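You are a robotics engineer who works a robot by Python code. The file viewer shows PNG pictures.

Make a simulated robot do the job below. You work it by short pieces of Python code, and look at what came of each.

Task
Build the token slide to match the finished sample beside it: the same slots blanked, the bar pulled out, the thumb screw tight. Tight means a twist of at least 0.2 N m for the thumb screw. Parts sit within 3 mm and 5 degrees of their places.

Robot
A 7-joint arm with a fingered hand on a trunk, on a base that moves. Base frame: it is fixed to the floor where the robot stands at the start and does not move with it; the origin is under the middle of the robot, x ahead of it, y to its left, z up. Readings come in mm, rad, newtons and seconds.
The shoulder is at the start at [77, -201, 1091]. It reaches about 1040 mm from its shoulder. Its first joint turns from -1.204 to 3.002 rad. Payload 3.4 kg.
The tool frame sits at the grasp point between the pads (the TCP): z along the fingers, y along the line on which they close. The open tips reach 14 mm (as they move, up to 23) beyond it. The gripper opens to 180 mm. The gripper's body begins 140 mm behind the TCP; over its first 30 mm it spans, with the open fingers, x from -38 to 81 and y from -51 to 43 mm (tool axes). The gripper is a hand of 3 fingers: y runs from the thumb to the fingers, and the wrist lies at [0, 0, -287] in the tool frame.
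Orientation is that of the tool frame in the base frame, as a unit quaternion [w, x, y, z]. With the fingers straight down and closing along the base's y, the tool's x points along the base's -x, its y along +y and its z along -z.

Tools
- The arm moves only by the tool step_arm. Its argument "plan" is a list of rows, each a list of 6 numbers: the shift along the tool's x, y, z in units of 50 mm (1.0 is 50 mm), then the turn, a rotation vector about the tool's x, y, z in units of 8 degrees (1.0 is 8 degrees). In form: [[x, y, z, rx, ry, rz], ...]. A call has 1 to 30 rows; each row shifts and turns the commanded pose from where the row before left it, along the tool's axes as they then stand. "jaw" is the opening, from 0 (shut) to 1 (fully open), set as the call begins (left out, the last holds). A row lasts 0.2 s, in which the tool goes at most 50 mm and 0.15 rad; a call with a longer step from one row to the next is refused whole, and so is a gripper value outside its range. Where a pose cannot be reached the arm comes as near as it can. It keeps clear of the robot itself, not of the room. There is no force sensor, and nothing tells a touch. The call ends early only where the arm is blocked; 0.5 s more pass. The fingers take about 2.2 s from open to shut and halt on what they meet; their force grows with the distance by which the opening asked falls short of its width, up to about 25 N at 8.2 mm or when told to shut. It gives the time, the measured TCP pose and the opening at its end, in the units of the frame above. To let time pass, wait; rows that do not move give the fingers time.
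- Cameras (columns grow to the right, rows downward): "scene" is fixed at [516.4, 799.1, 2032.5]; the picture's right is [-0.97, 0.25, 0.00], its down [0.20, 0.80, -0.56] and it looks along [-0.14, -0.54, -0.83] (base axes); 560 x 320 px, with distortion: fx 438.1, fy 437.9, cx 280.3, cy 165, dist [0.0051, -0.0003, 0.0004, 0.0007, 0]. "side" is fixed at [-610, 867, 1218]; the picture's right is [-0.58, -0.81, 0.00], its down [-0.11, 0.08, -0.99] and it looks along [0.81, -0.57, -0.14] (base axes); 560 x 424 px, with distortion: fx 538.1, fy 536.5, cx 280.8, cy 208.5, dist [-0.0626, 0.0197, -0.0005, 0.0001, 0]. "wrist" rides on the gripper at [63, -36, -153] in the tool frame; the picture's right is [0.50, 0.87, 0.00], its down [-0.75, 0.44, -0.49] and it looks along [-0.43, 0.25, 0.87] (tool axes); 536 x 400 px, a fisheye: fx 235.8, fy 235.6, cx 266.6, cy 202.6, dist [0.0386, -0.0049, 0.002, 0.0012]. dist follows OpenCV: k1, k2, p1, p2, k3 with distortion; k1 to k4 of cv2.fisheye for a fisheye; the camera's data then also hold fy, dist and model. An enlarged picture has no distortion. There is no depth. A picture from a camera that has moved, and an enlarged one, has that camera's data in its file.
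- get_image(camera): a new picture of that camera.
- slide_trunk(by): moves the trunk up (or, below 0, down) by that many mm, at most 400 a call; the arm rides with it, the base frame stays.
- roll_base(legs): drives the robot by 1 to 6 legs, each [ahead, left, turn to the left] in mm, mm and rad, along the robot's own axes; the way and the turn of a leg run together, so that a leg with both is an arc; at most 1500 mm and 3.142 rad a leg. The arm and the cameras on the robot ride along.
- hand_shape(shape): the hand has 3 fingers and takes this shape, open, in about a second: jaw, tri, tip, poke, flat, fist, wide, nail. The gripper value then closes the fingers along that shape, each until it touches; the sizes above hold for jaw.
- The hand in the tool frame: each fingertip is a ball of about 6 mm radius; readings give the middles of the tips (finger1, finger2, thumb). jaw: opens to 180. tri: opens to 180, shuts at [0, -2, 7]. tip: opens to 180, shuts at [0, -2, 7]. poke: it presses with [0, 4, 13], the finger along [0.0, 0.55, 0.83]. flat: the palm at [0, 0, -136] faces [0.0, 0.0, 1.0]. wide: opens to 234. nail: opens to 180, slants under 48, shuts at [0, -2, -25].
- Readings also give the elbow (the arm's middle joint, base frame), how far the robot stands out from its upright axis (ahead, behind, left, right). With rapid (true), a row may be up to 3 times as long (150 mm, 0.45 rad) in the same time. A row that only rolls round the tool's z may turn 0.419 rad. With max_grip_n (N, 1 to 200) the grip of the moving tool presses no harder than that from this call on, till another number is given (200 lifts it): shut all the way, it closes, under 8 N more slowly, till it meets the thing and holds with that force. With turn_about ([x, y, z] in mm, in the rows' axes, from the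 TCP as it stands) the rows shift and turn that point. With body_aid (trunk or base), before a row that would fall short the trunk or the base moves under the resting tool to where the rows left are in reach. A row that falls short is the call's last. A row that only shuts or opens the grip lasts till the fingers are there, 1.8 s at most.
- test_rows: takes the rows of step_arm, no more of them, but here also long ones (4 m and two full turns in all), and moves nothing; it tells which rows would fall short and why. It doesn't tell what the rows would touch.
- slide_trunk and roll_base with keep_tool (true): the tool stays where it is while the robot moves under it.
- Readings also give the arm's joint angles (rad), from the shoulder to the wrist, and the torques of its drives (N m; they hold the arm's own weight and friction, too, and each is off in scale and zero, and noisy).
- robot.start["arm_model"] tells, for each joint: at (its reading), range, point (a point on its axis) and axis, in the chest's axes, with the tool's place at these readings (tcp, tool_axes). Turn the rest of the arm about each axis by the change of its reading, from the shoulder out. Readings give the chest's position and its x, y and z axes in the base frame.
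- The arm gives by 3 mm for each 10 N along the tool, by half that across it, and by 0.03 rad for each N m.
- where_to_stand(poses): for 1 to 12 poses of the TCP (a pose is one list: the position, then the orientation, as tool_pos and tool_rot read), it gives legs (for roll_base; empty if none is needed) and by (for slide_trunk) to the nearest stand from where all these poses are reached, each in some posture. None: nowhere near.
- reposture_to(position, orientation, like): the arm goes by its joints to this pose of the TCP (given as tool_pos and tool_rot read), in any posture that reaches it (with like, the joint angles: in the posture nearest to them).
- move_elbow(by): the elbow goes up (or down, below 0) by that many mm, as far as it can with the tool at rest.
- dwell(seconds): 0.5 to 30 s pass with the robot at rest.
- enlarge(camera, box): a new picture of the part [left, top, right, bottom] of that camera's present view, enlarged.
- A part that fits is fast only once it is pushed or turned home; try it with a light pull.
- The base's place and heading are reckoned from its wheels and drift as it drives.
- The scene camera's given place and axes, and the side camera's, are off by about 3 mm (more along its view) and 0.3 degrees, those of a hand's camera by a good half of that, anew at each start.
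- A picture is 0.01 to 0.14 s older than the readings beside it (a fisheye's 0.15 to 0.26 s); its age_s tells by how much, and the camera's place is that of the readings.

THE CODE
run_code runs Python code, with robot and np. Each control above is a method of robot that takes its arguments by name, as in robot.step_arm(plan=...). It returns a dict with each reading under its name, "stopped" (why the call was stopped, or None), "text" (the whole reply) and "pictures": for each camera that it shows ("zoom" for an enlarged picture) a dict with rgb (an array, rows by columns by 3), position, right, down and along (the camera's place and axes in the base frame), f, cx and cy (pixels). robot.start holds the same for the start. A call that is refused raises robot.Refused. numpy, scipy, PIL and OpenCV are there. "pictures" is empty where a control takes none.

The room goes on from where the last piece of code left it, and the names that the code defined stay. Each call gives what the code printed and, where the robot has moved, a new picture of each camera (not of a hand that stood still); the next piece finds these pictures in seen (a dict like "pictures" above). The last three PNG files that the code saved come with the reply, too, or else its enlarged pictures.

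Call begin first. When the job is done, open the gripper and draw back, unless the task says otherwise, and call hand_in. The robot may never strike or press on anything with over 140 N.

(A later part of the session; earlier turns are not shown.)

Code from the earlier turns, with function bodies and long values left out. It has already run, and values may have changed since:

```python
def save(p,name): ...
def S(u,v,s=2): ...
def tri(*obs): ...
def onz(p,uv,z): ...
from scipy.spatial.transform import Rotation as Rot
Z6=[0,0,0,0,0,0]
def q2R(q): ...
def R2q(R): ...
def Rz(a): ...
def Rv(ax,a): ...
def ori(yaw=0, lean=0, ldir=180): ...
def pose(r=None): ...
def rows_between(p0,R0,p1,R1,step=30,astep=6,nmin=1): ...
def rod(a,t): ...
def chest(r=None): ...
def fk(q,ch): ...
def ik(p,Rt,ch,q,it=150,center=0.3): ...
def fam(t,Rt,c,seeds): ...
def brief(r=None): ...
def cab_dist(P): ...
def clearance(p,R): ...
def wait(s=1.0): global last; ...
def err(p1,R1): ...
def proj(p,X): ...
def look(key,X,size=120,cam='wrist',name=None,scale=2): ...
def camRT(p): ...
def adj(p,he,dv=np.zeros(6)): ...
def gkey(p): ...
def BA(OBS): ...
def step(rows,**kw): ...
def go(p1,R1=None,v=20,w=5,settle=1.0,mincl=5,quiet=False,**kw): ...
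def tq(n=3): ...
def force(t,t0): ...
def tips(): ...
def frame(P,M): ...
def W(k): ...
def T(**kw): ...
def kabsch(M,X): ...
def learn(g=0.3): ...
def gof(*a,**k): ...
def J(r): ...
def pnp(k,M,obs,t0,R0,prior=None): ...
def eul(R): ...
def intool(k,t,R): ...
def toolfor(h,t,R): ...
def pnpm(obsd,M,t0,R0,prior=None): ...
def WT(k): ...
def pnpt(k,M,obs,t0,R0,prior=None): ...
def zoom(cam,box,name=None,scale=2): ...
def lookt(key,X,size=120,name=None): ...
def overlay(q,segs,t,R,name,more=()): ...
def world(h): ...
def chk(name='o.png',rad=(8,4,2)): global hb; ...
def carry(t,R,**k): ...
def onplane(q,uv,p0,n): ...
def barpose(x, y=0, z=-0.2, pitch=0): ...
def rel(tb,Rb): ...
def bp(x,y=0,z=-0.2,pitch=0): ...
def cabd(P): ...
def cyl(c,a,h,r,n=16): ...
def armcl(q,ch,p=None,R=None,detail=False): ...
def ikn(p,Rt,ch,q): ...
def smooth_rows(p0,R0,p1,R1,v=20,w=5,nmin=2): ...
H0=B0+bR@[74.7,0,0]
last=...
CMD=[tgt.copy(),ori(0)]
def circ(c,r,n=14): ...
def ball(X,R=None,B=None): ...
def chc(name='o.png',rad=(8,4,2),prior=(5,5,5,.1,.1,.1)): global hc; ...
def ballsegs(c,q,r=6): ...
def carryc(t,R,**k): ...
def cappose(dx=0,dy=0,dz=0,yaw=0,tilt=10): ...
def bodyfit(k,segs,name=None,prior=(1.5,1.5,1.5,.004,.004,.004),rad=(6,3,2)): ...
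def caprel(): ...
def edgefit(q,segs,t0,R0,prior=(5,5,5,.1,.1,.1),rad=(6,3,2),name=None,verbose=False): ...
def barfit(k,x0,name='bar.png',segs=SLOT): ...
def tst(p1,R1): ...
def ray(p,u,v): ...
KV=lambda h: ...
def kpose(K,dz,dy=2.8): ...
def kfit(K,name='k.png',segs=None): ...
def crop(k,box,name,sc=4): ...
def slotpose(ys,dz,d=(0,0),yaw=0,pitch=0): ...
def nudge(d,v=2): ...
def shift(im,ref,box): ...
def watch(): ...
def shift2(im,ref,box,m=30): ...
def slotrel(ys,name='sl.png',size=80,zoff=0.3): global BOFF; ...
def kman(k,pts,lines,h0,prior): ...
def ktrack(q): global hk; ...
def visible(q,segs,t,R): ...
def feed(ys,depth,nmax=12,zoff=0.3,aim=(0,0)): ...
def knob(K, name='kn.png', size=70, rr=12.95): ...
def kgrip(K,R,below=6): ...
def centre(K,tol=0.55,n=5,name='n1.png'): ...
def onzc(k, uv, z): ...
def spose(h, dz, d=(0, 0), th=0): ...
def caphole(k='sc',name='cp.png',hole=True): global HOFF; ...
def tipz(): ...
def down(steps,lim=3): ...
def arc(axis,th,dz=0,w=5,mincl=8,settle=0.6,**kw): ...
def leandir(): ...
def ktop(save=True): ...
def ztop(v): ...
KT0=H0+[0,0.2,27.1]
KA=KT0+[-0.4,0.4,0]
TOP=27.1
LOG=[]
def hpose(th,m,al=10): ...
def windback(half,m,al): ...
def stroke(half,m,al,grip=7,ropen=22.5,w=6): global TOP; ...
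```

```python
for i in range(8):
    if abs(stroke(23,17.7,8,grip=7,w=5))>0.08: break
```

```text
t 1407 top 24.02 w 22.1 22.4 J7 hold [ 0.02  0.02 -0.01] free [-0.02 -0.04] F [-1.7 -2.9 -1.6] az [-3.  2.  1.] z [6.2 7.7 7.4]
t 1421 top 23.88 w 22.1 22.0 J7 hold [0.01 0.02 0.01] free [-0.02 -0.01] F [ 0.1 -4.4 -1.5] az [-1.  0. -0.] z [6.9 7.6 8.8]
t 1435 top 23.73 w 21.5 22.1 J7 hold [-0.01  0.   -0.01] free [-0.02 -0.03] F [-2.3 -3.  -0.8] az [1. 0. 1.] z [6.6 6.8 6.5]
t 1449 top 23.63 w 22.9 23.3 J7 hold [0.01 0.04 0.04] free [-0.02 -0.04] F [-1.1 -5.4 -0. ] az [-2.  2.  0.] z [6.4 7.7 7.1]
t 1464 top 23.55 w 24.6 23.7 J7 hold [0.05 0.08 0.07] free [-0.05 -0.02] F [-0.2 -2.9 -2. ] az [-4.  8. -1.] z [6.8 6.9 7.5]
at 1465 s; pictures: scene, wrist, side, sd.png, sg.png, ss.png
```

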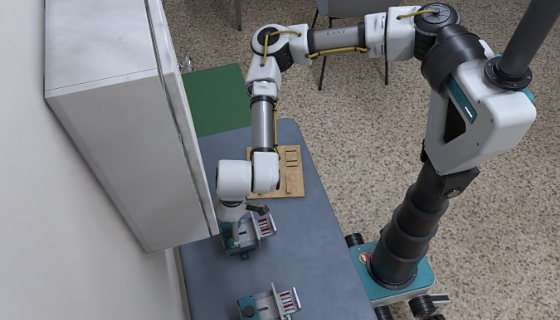

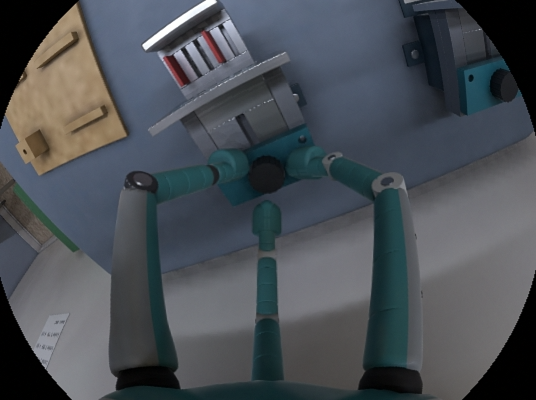

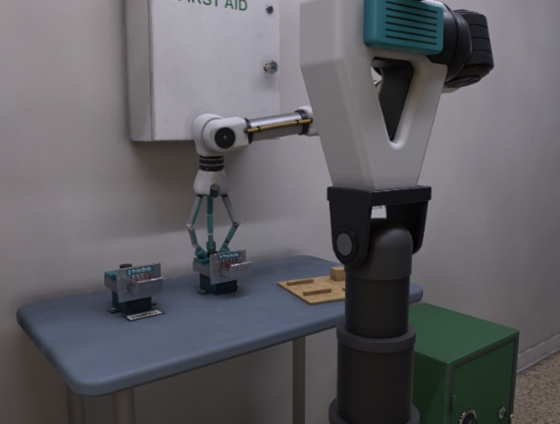

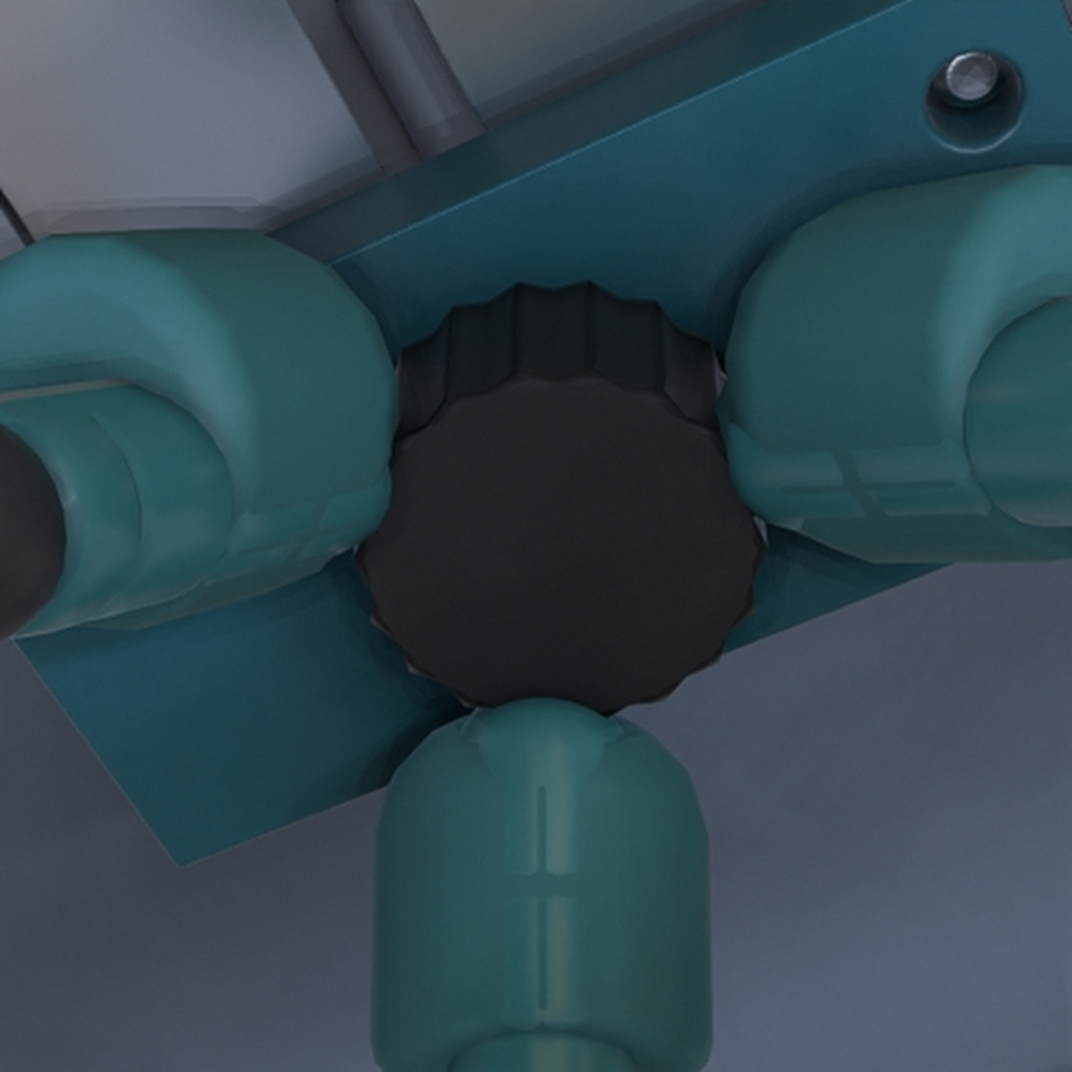

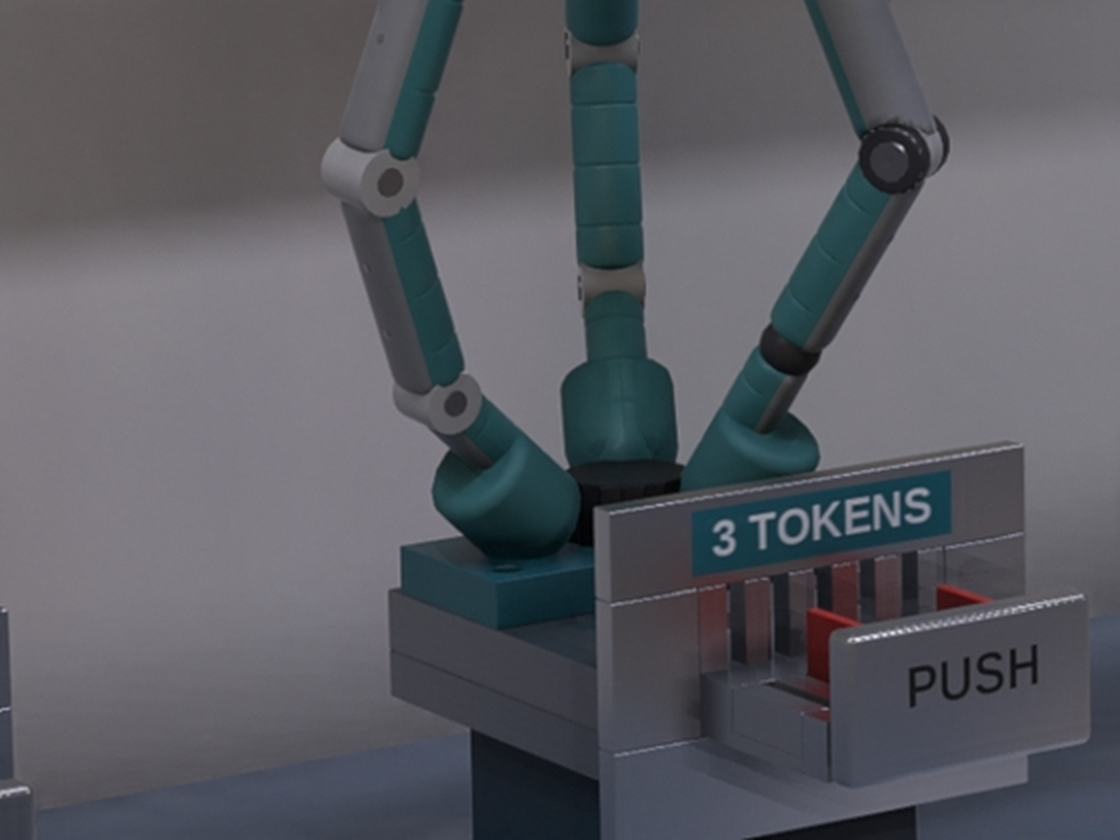

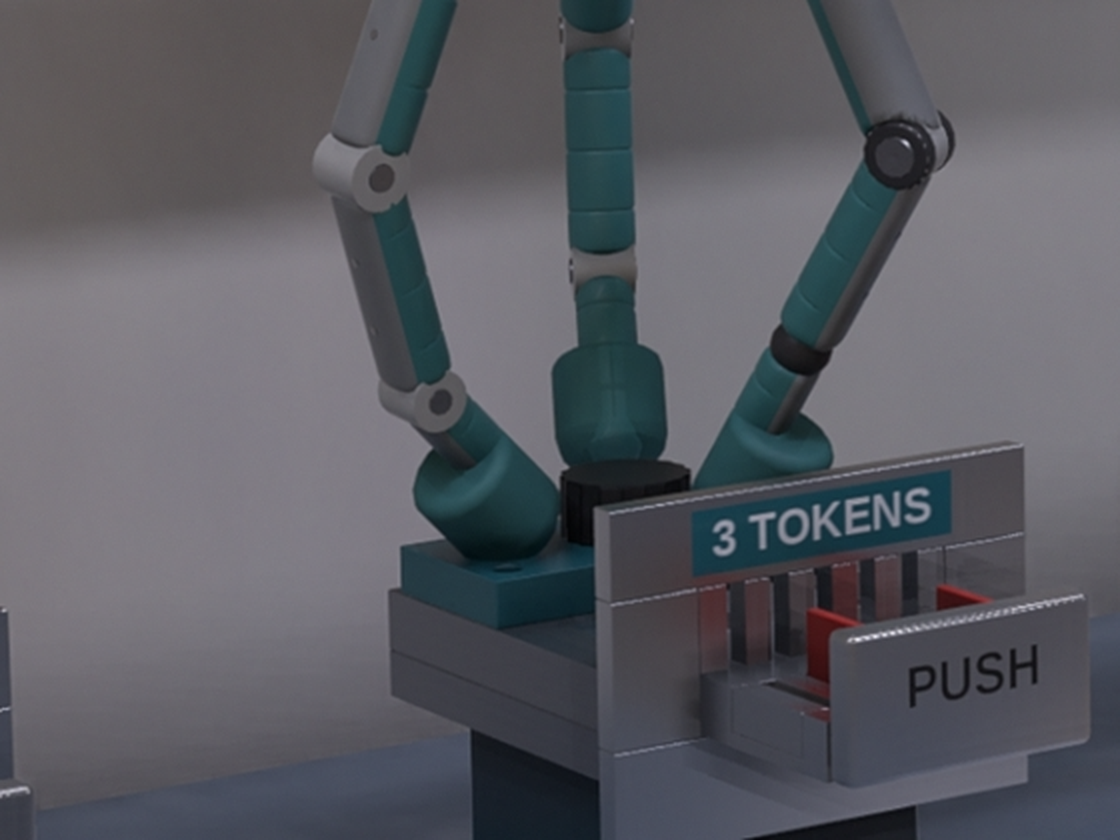

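```python
t1=tq(3); print('err',err(*CMD)); im0=look('ss',H0+[0,0,35],80,'side')['rgb'].astype(np.float32).mean(2)
go(CMD[0]+[0,0,7],v=2,quiet=True); im1=look('ss',H0+[0,0,35],80,'side')['rgb'].astype(np.float32).mean(2); print('side shift for +7',shift2(im1,im0,(550,60,660,330),24),err(*CMD))
go(CMD[0]+[0,0,-2],v=2,quiet=True); t2=tq(3); print('force at rest before',force(t1,t2).round(1),err(*CMD))
for i in range(5):
    go(CMD[0]+[0,0,-1],v=2,quiet=True); im1=look('ss',H0+[0,0,35],80,'side')['rgb'].astype(np.float32).mean(2)
    print(4-i,'F',force(tq(2),t2).round(1),'side',shift2(im1,im0,(550,60,660,330),24),err(*CMD)[0])
print(leandir(),CMD[0])
```

```text
err (array([3.7, 0.3, 4.3]), array([ 0.12,  0.02, -0.12]))
side shift for +7 [-0.78 -5.85] (array([ 2.7, -0.2,  3.8]), array([ 0.12,  0.02, -0.12]))
force at rest before [-0.   0.1  0.1] (array([ 4.4, -1.4,  3. ]), array([ 0.12,  0.02, -0.12]))
4 F [-0.1  0.1  0.1] side [ 0.35 -3.25] [ 4.3 -2.3  4.3]
3 F [-0.1  0.1 -0.1] side [-0.93 -3.07] [ 4.  -1.3  3.7]
2 F [-0.2 -0.   0. ] side [-1.27 -1.81] [ 5.8 -0.5  4.6]
1 F [-0.1 -0.  -0. ] side [-1.42 -0.71] [ 2.4 -0.1  4. ]
0 F [-0.  -0.1 -0. ] side [-1.25  0.21] [4.  1.  4.9]
(8.0, 157.0) [531.931 272.93  932.632]
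at 1485 s; pictures: scene, wrist, side, ss.png
```

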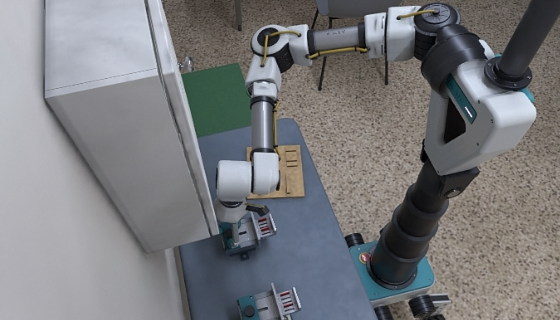

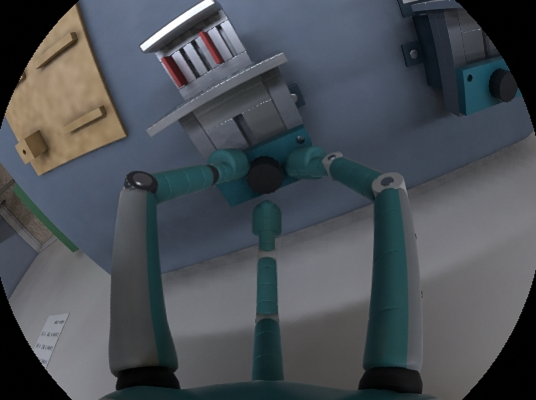

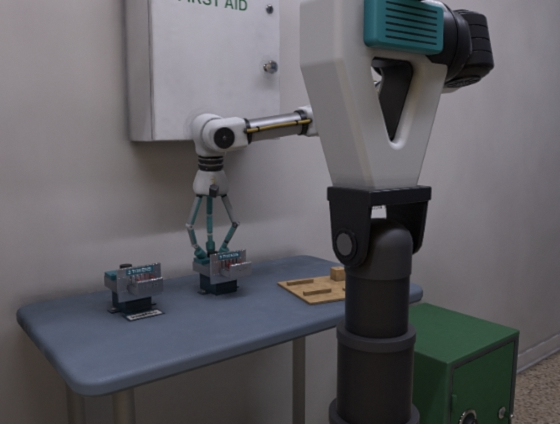

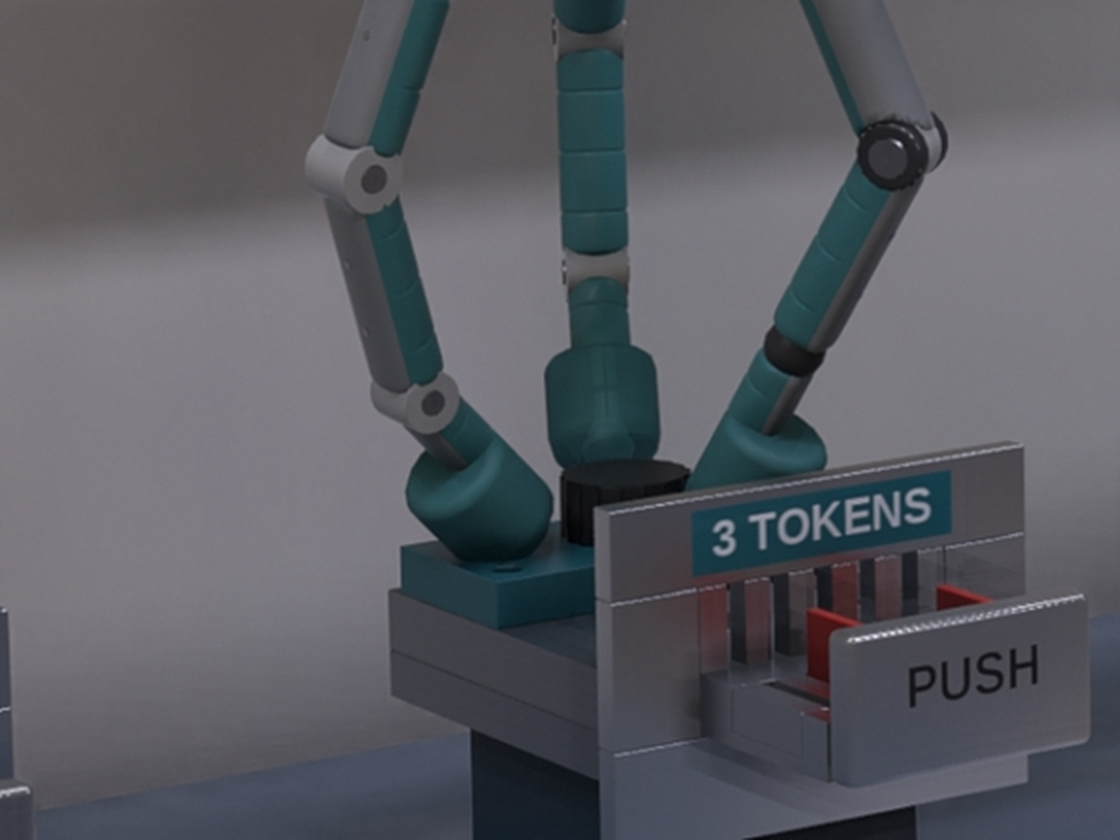

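```python
print(CMD, pose())
print(LOG[-3:] if len(LOG)>3 else LOG, TOP)
```

```text
[array([531.931, 272.93 , 932.632]), array([[-0.594,  0.794,  0.128],
       [ 0.795,  0.604, -0.054],
       [-0.121,  0.07 , -0.99 ]])] (array([535.9, 273.9, 937.5]), array([[-0.592,  0.795,  0.128],
       [ 0.797,  0.602, -0.053],
       [-0.119,  0.071, -0.99 ]]))
[(23.734426229508202, array([[22.39, -1.53, 10.97,  1.84, -1.57,  0.92, -0.01],
       [22.53, -1.53, 11.14,  1.91, -1.58,  0.91,  0.  ],
       [22.41, -1.43, 11.01,  2.02, -1.56,  0.91, -0.01]]), array([[21.19,  0.48,  9.5 ,  1.68, -0.96, -0.03, -0.02],
       [21.06, -0.04,  9.48,  1.75, -0.99, -0.02, -0.03]])), (23.63196721311476, array([[21.6 , -3.44, 11.46,  2.8 , -1.14,  1.59,  0.01],
       [21.69, -3.24, 11.27,  2.71, -1.11,  1.6 ,  0.04],
       [21.65, -3.32, 11.36,  2.73, -1.13,  1.6 ,  0.04]]), array([[21.2 ,  0.26,  9.7 ,  1.63, -1.06, -0.01, -0.02],
       [21.26, -0.29,  9.55,  1.61, -1.04,  0.04, -0.04]])), (23.549999999999997, array([[22.07, -1.67, 11.  ,  2.49, -1.08,  0.79,  0.05],
       [21.87, -1.59, 11.11,  2.47, -1.1 ,  0.8 ,  0.08],
       [22.06, -1.5 , 11.  ,  2.64, -1.1 ,  0.78,  0.07]]), array([[21.  ,  0.5 ,  9.28,  1.6 , -0.95, -0.04, -0.05],
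       [21.04,  0.04,  9.44,  1.61, -0.94, -0.01, -0.02]]))] 23.549999999999997
at 1485 s; pictures: none, as the robot has not moved
```

```python
P=[];RR_=[]
for i in range(3):
    wait(0.5); p,R=pose(); P.append(p); RR_.append(R); print(p, np.degrees(Rot.from_matrix(R@CMD[1].T).as_rotvec()).round(2), last['gripper_width'], np.round(last['joint torques'],2))
print(last['text'])
```

```text
[535.9 273.9 937.5] [ 0.12  0.02 -0.12] 31.1 [21.14  0.11  9.57  1.83 -0.99  0.03 -0.02]
[535.9 273.9 937.5] [ 0.12  0.02 -0.12] 31.1 [21.14  0.25  9.48  1.84 -1.    0.   -0.04]
[535.9 273.9 937.5] [ 0.12  0.02 -0.12] 31.1 [21.05  0.21  9.48  1.74 -0.97  0.   -0.01]
t: 1486.6
tool_pos: [535.9, 273.9, 937.5]
tool_rot: [0.069, 0.446, 0.892, 0.005]
gripper_width: 31.1
shape: jaw
fingertips: [[19.8, 10.4, 8.2], [-20.4, 11.3, 7.4], [0.3, -23.3, 7.8]]
joint angles: [1.349, 0.424, -1.674, 1.756, 1.19, -1.447, 0.74]
joint torques: [21.05, 0.21, 9.48, 1.74, -0.97, 0.0, -0.01]
elbow: [328.8, -32.5, 1277.1]
trunk travel left (down, up): [-463.0, 80.0]
robot x, y, heading: [-46.8, 295.6, 0.006]
stands out: [643.0, 282.0, 262.0, 401.0]
chest position: [-43.5, 292.7, 1359.5]
chest axes: [[1.0, 0.0023, -0.0064], [-0.0023, 1.0, 0.0029], [0.0064, -0.0029, 1.0]]
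at 1487 s; pictures: scene, wrist, side
```

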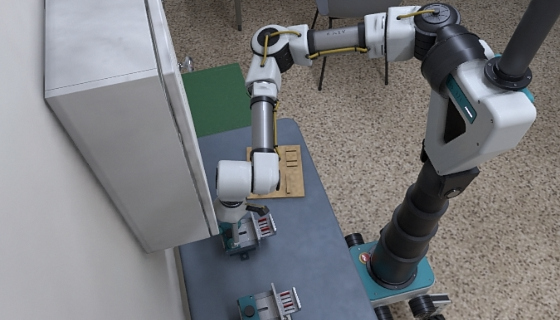

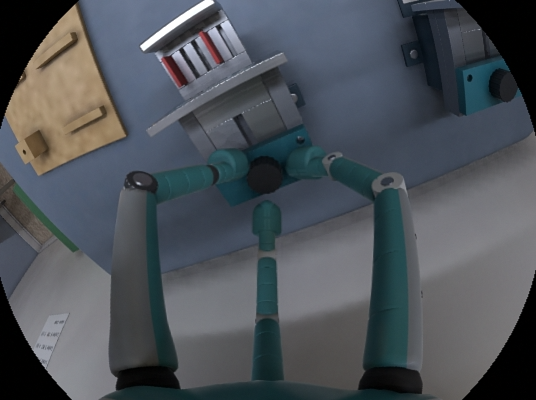

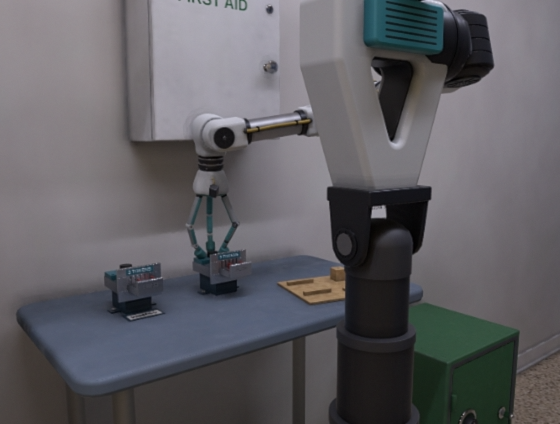

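```python
CMD[0]=CMD[0]+np.array([4.0,0.1,4.5])
print(CMD[0], leandir(), armcl(np.array(last['joint angles']),chest(),CMD[0],CMD[1],True))
Kt=np.array([KA[0],KA[1],908+23.5])
Wd=knob(Kt,'kn.png')
z=look('sg',H0+[0,0,25],80,'side')
p,R=CMD
print('tips world', (p+(R@np.array(last['fingertips']).T).T-[KA[0],KA[1],908]).round(1))
```

```text
[535.931 273.03  937.132] (8.0, 157.0) {'hand block': 5, 'fork': 70, 'forearm': 74, 'elbow': 91, 'neck': 9, 'palm': 55, 'cam': 125}
knob [533.1 272.  931.5] rel K [ 0.22 -0.53 -0.  ] n 93 res 0.22
tips world [[  0.7  22.1  19.3]
 [ 25.1  -9.3  25. ]
 [-14.6 -13.8  19.8]]
at 1487 s; pictures: kn.png, sg.png
```

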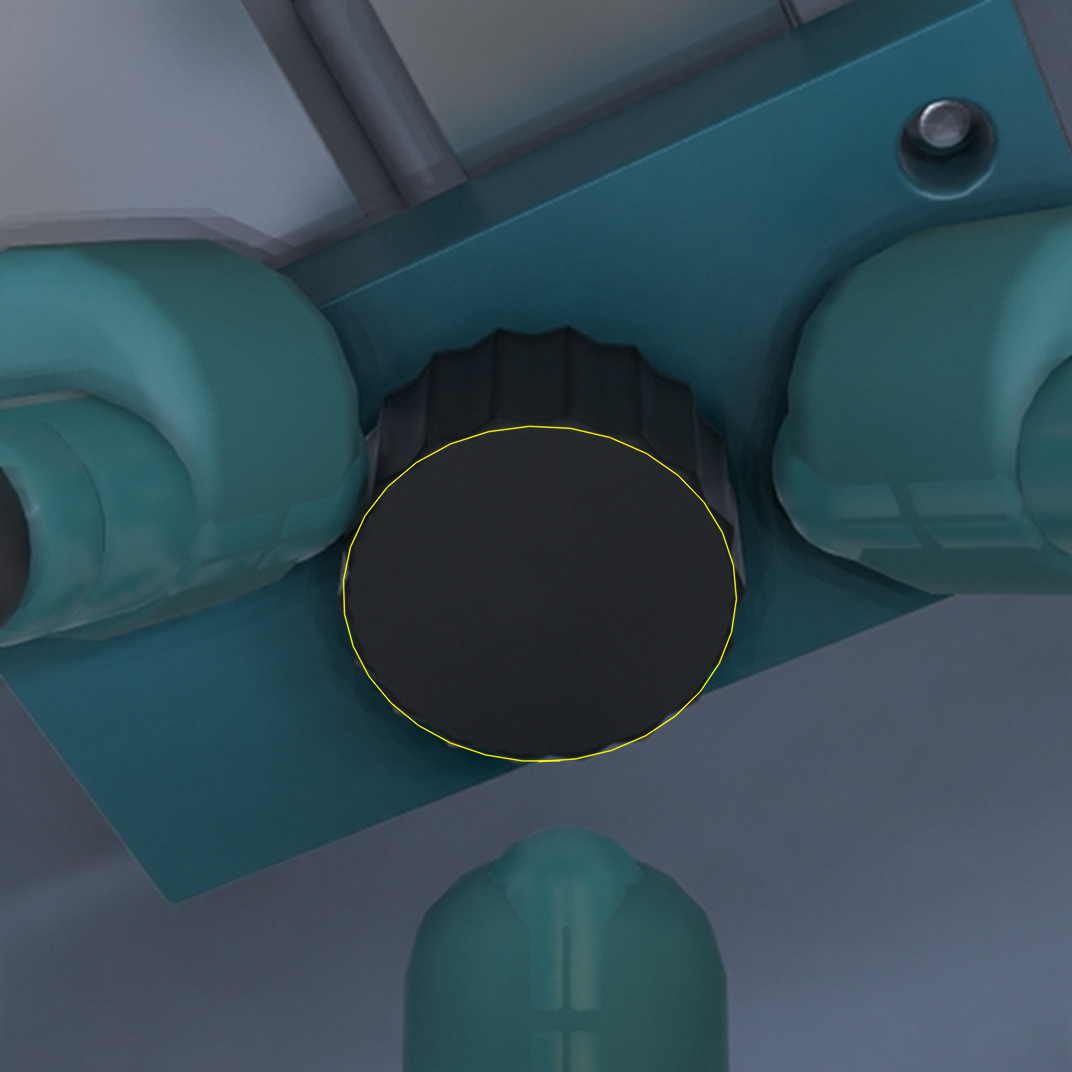

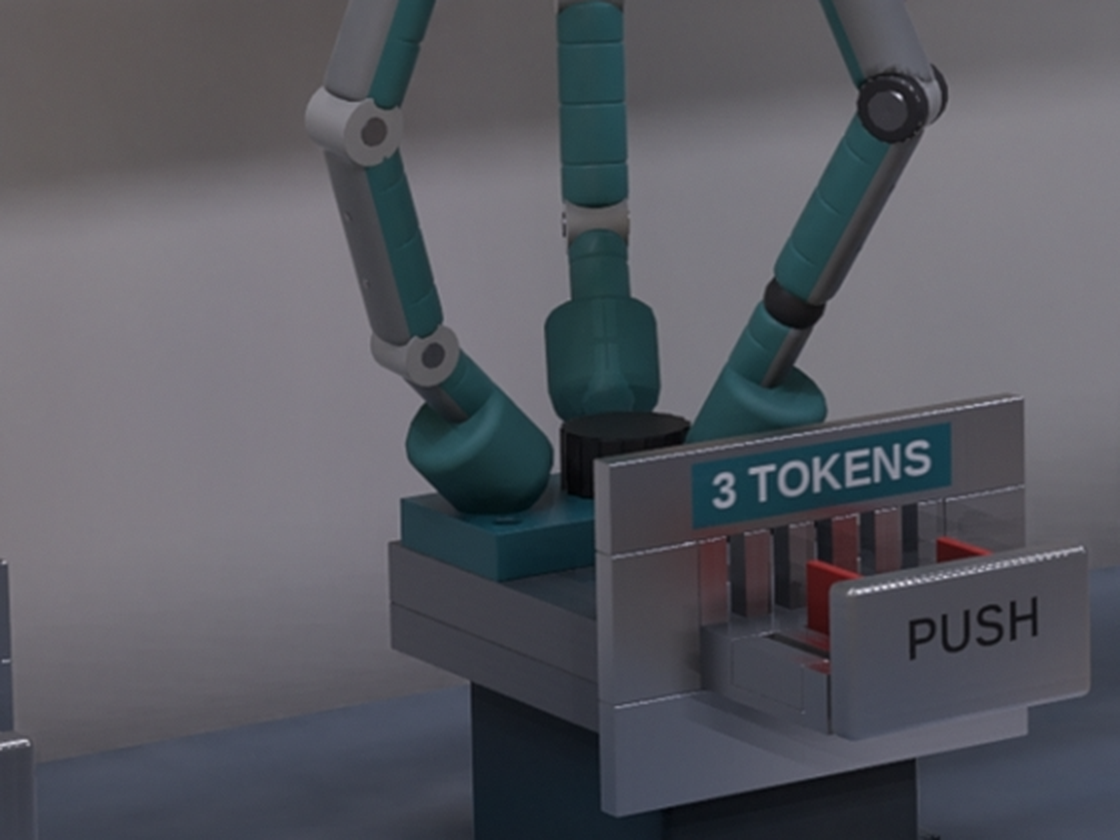

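```python
KA=np.array([533.0,272.1])
go(*hpose(-23,20.8,8),v=1.5,w=2,mincl=3)
arc(KA,23+14,w=6,settle=0.5,mincl=5)
go(*hpose(14,19.6,8),v=1.5,w=2)
Wd=knob(np.array([KA[0],KA[1],931.5]),'kn.png')
t0=tq(4); print(t0.round(3))
z=look('sg',H0+[0,0,25],80,'side')
p,R=pose()
print('tips world', (p+(R@np.array(last['fingertips']).T).T-[KA[0],KA[1],908]).round(1))
```

```text
go [532.1 272.5 935.7] err [ 0.5 -0.2 -0.1] [ 0.23 -0.03 -0.22] cl 5 q [ 1.37  0.43 -1.7   1.77  1.2  -1.44  0.75] elb [ 327.  -35. 1277.] w 31.2
go [532.1 271.9 934.5] err [-0.3 -0.4  0.2] [ 0.31 -0.42 -0.47] cl 11 q [ 1.39  0.49 -1.74  1.81  1.22 -1.31  0.11] elb [ 320.  -51. 1292.] w 32.5
knob [531.9 272.2 931.5] rel K [-1.14  0.11 -0.  ] n 87 res 0.17
[19.518  0.32   8.58   1.368 -0.772  0.09  -0.035]
tips world [[-15.9  16.2  18.1]
 [ 22.4   4.7  22.8]
 [ -7.1 -22.3  17.5]]
at 1495 s; pictures: scene, wrist, side, kn.png, sg.png
```

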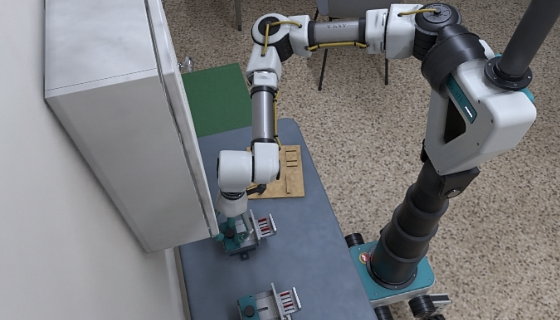

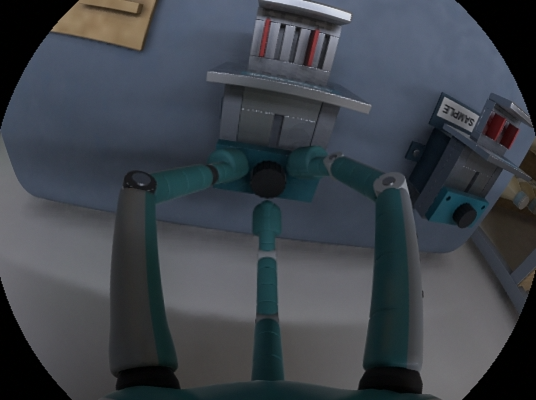

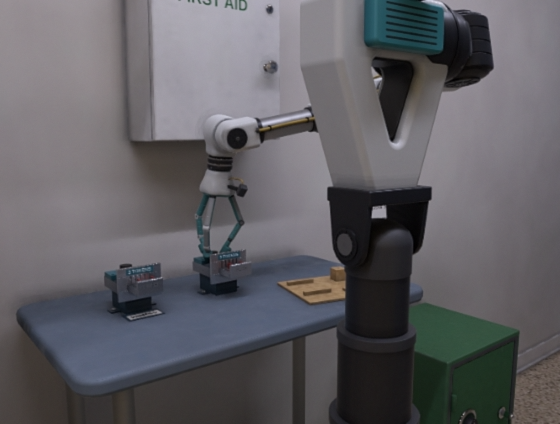

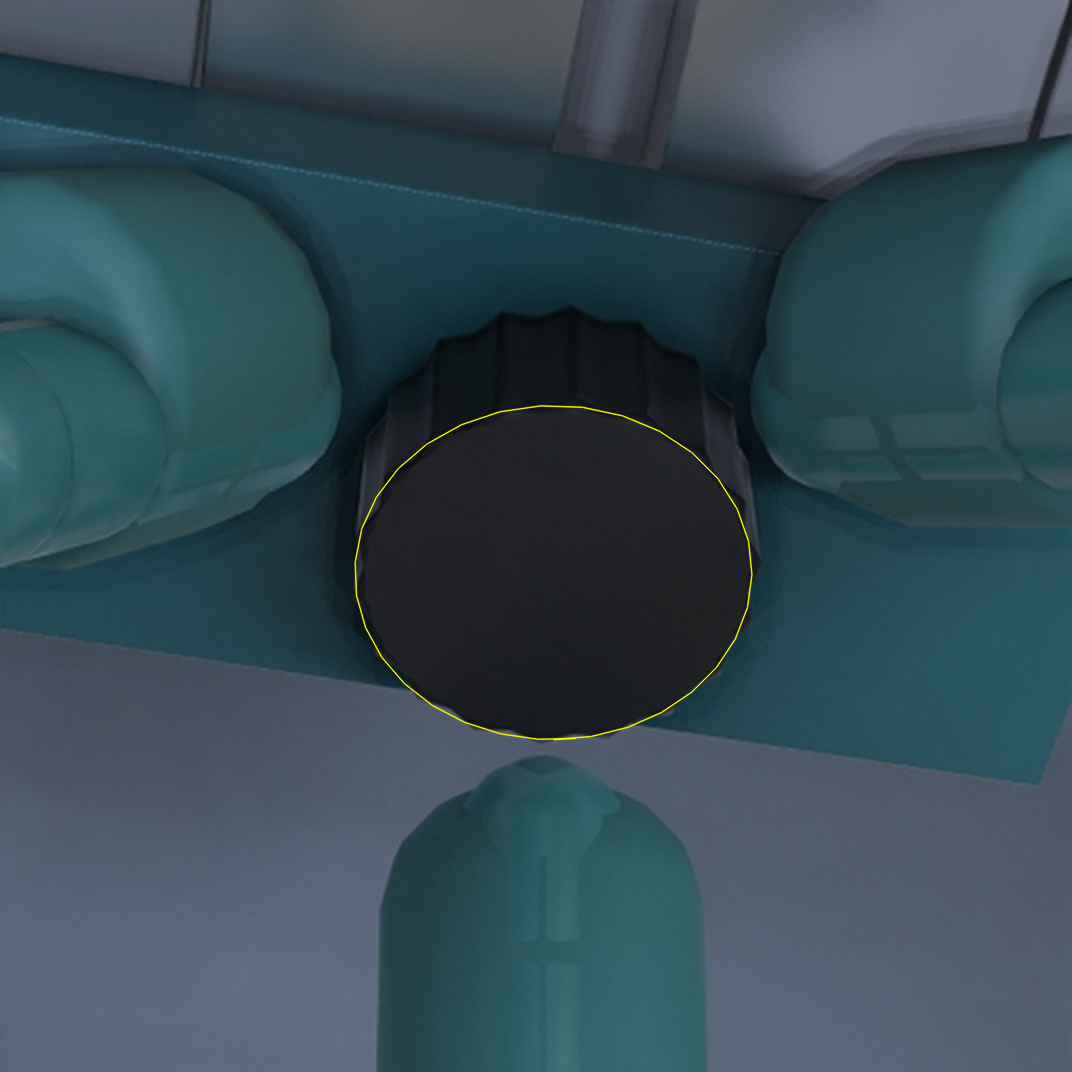

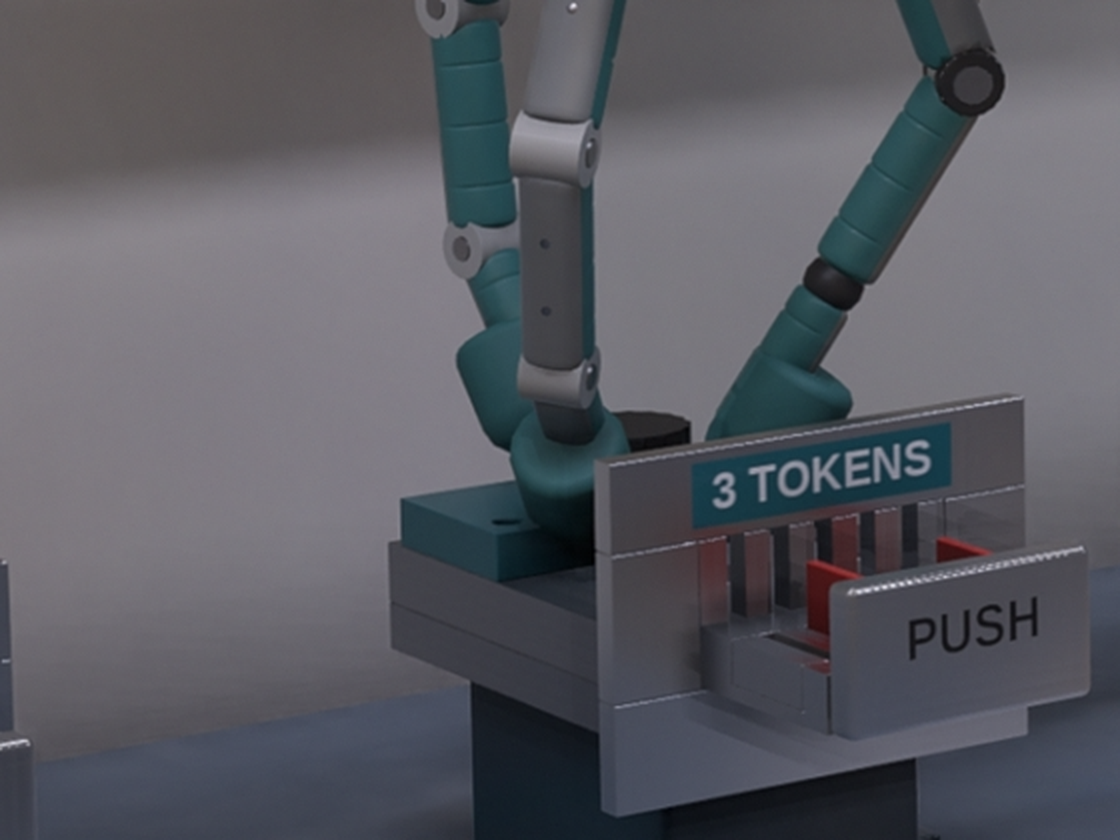

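```python
KA=np.array([532.4,272.1])
go(*hpose(14,19.3,8),v=1,w=2)
t0=tq(4); print('free',t0.round(3))
step([Z6]*5,jaw=0,max_grip_n=15); wait(0.5)
def rep(tag):
    t=tq(4); ft=np.array(last['fingertips']); az=(np.degrees(np.arctan2(ft[:,1],ft[:,0]))-[30,150,-90]).round(1)
    print(tag,'J7',round(t[6]-t0[6],3),'F',force(t,t0).round(1),'w',last['gripper_width'],'az',az,'z',ft[:,2],'err',*err(*CMD),'q7',last['joint angles'][6]); return t[6]-t0[6]
rep('grip')
lookt('g0',[0,0,12],60)
for i in range(4):
    arc(KA,-4,w=2,settle=0.5,mincl=5)
    tau=rep('turn %d'%(4*(i+1)))
    if tau>0.33: break
lookt('g1',[0,0,12],60)
look('sg',H0+[0,0,25],80,'side');
```

```text
go [531.5 271.9 934.2] err [ 1.  -0.3  0.8] [ 0.22 -0.28 -0.59] cl 11 q [ 1.39  0.49 -1.74  1.82  1.21 -1.31  0.11] elb [ 320.  -51. 1292.] w 32.6
free [19.092  0.06   8.398  1.792 -0.415  0.122 -0.005]
grip J7 -0.007 F [-0.7 -0.2 -1.9] w 23.6 az [ 2.4 -1.4 -1.7] z [7.4 6.2 6.4] err [ 0.6 -0.2  0.4] [ 0.34 -0.19 -0.47] q7 0.113
turn 4 J7 0.07 F [-1.1  1.8 -2.3] w 23.7 az [ 3.1 -3.2 -2.1] z [6.8 7.1 6.2] err [ 0.7 -0.7  0.2] [ 0.48 -0.02  0.05] q7 0.173
turn 8 J7 0.075 F [-2.2  2.7 -2.3] w 24.0 az [ 1.  -1.7 -2.1] z [5.6 6.7 6.2] err [ 0.6 -0.5  0.1] [ 0.3  -0.02 -0.18] q7 0.248
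turn 12 J7 0.098 F [ 0.2  3.1 -2.1] w 23.4 az [ 1.  -2.5 -2.1] z [5.6 6.5 6.2] err [ 0.4 -0.8  0.2] [ 0.44 -0.57 -0.29] q7 0.328
turn 16 J7 0.16 F [-1.6  1.  -2. ] w 23.5 az [ 3.6 -2.5 -2.1] z [6.  6.5 6.2] err [ 0.6 -0.3  0.2] [ 0.19 -0.21  0.01] q7 0.389
at 1517 s; pictures: scene, wrist, side, g0.png, g1.png, sg.png
```

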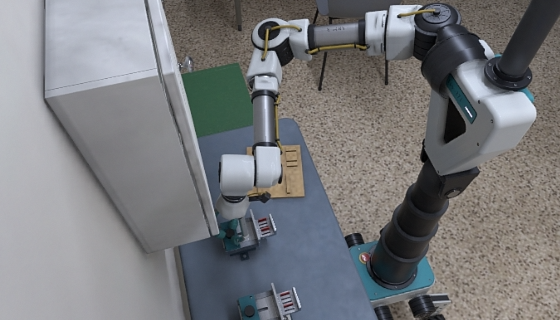

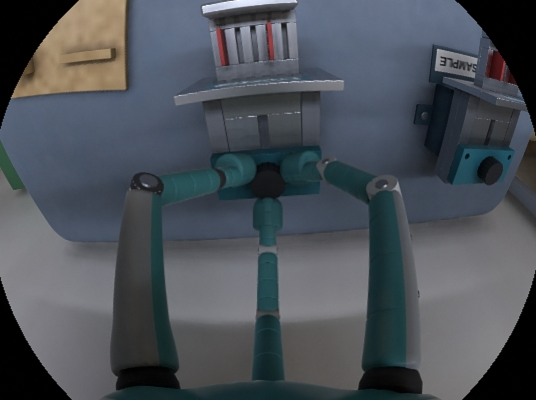

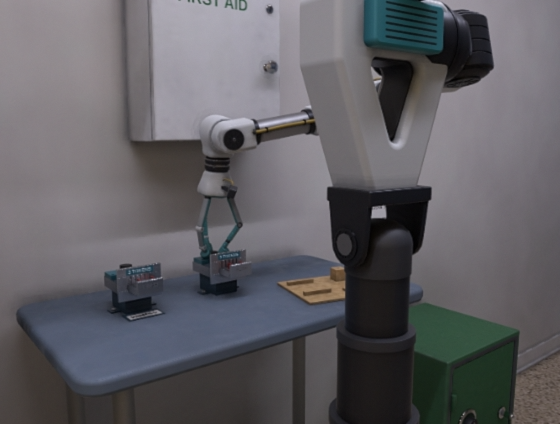

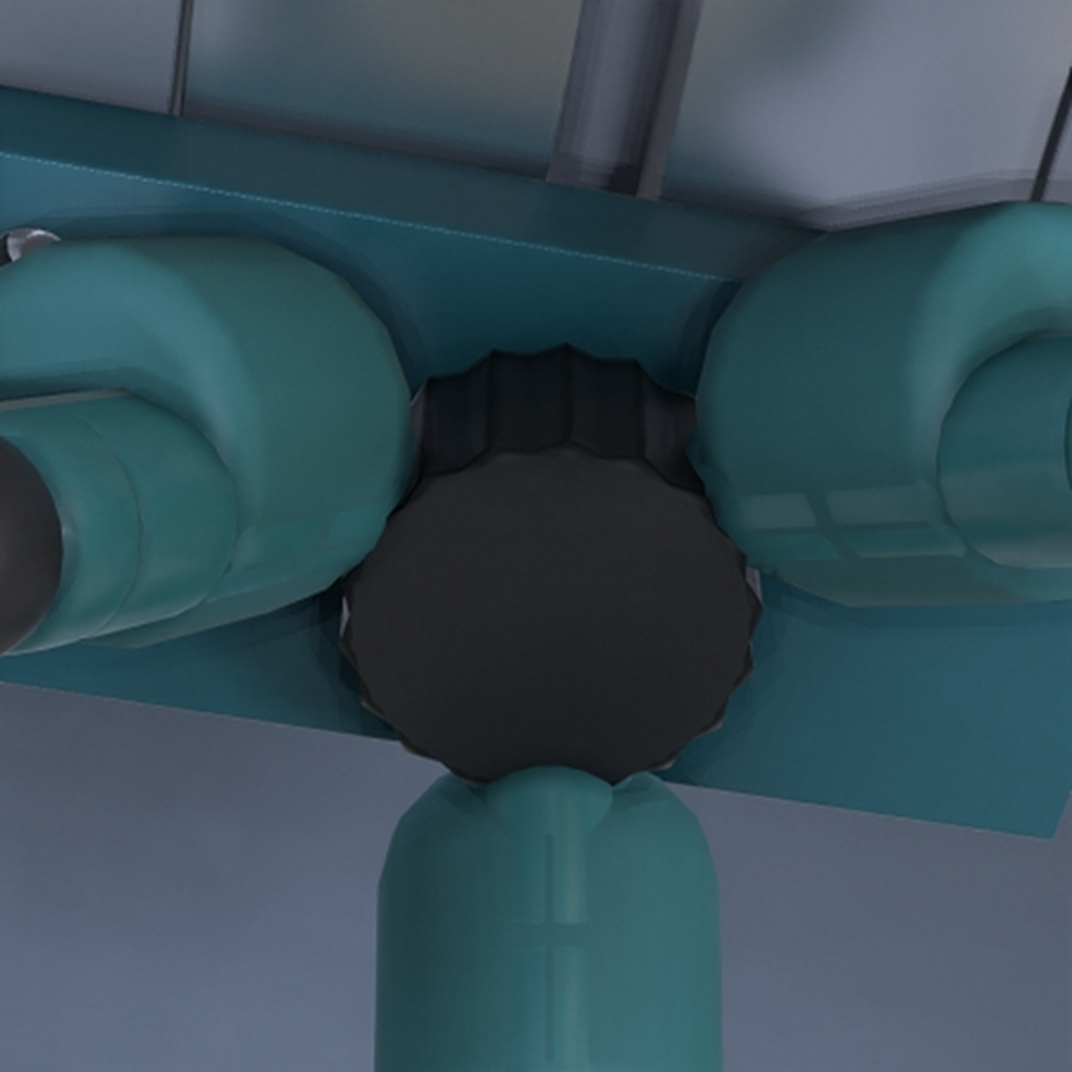

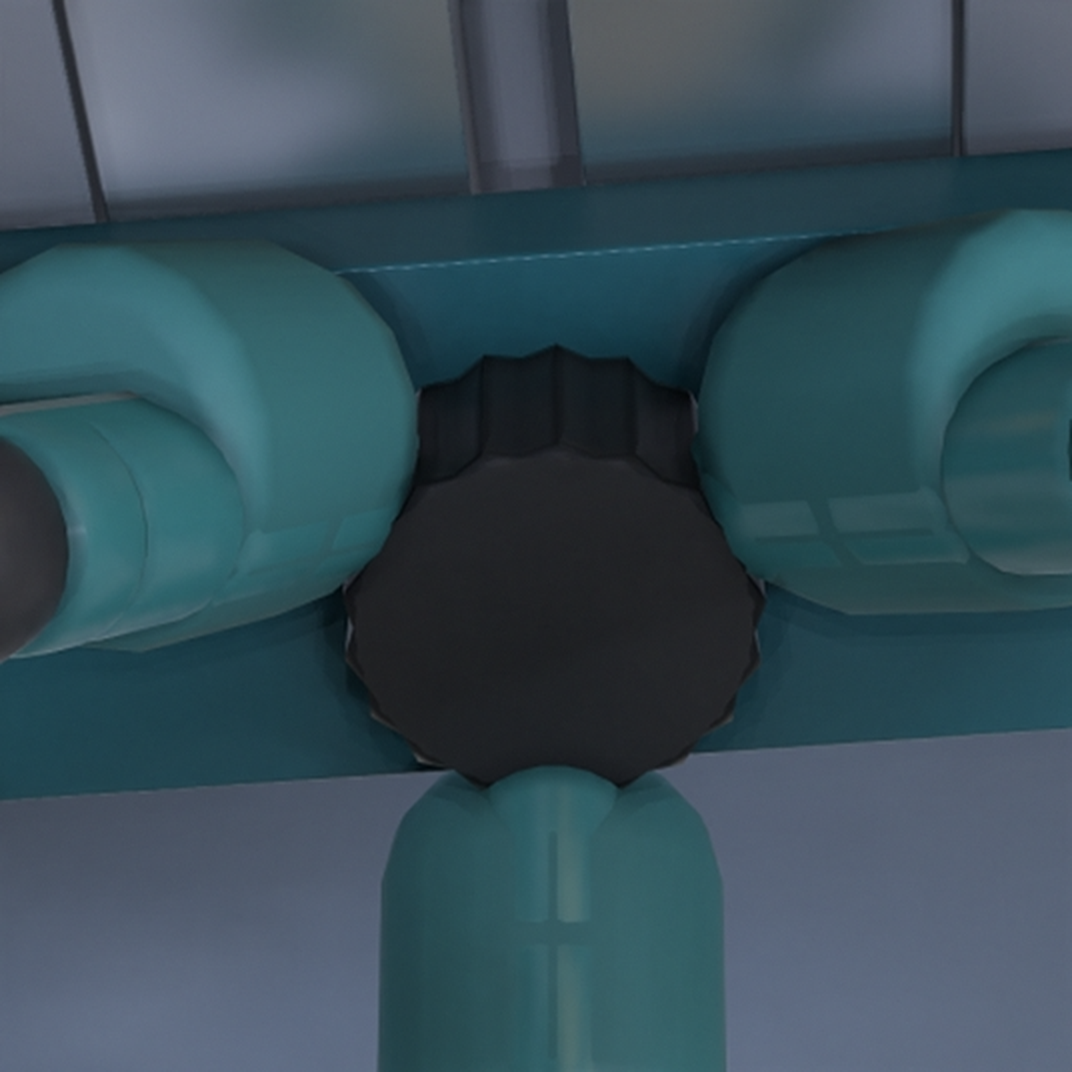

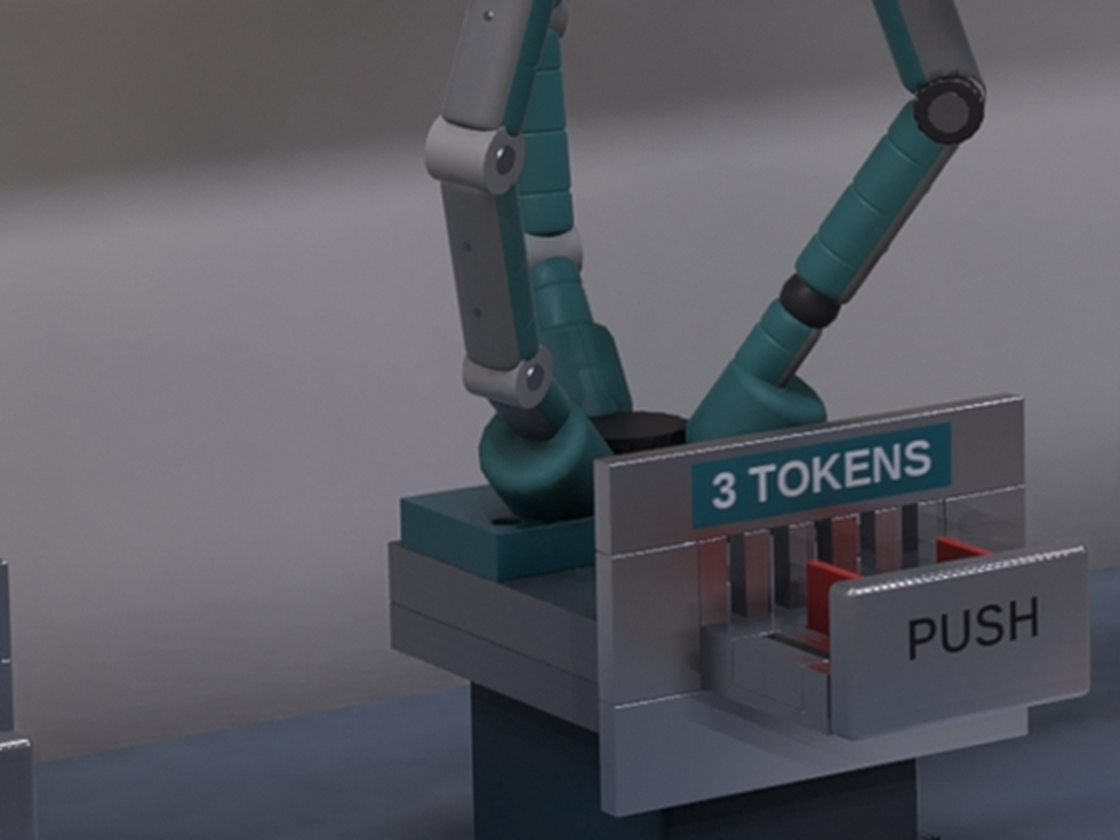

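```python
for i in range(5):
    arc(KA,-4,w=2,settle=0.5,mincl=5)
    tau=rep('turn %d'%(16+4*(i+1)))
    if tau>0.33: break
print(leandir())
lookt('g2',[0,0,12],60)
look('sg',H0+[0,0,25],80,'side');
```

```text
turn 20 J7 0.165 F [-1.7  0.7 -2.3] w 23.5 az [ 3.6 -2.5 -2.1] z [6.  6.5 6.2] err [ 0.6 -0.3  0.2] [ 0.4  -0.1  -0.19] q7 0.459
turn 24 J7 0.15 F [-1.2  2.5 -2.3] w 23.8 az [ 3.6 -2.2 -2.1] z [6.  6.4 6.2] err [ 0.6 -0.3  0.2] [ 0.24 -0.37 -0.23] q7 0.532
turn 28 J7 0.195 F [-1.3  0.4 -2.2] w 23.9 az [ 1.3 -2.2 -2.1] z [5.7 6.4 6.2] err [ 0.7 -0.1  0.2] [ 0.2  -0.2   0.09] q7 0.597
turn 32 J7 0.202 F [-1.4  0.3 -2.4] w 23.7 az [ 1.3 -2.2 -2.1] z [5.7 6.4 6.2] err [ 0.1 -0.3 -0.9] [ 0.3  -0.09 -0.02] q7 0.663
turn 36 J7 0.173 F [-0.3  2.9 -2.3] w 23.7 az [ 3.  -2.2 -2.1] z [5.9 6.4 6.2] err [-0.2 -0.6 -0.9] [ 0.3  -0.2   0.08] q7 0.735
(8.0, 158.0)
at 1535 s; pictures: scene, wrist, side, g2.png, sg.png
```

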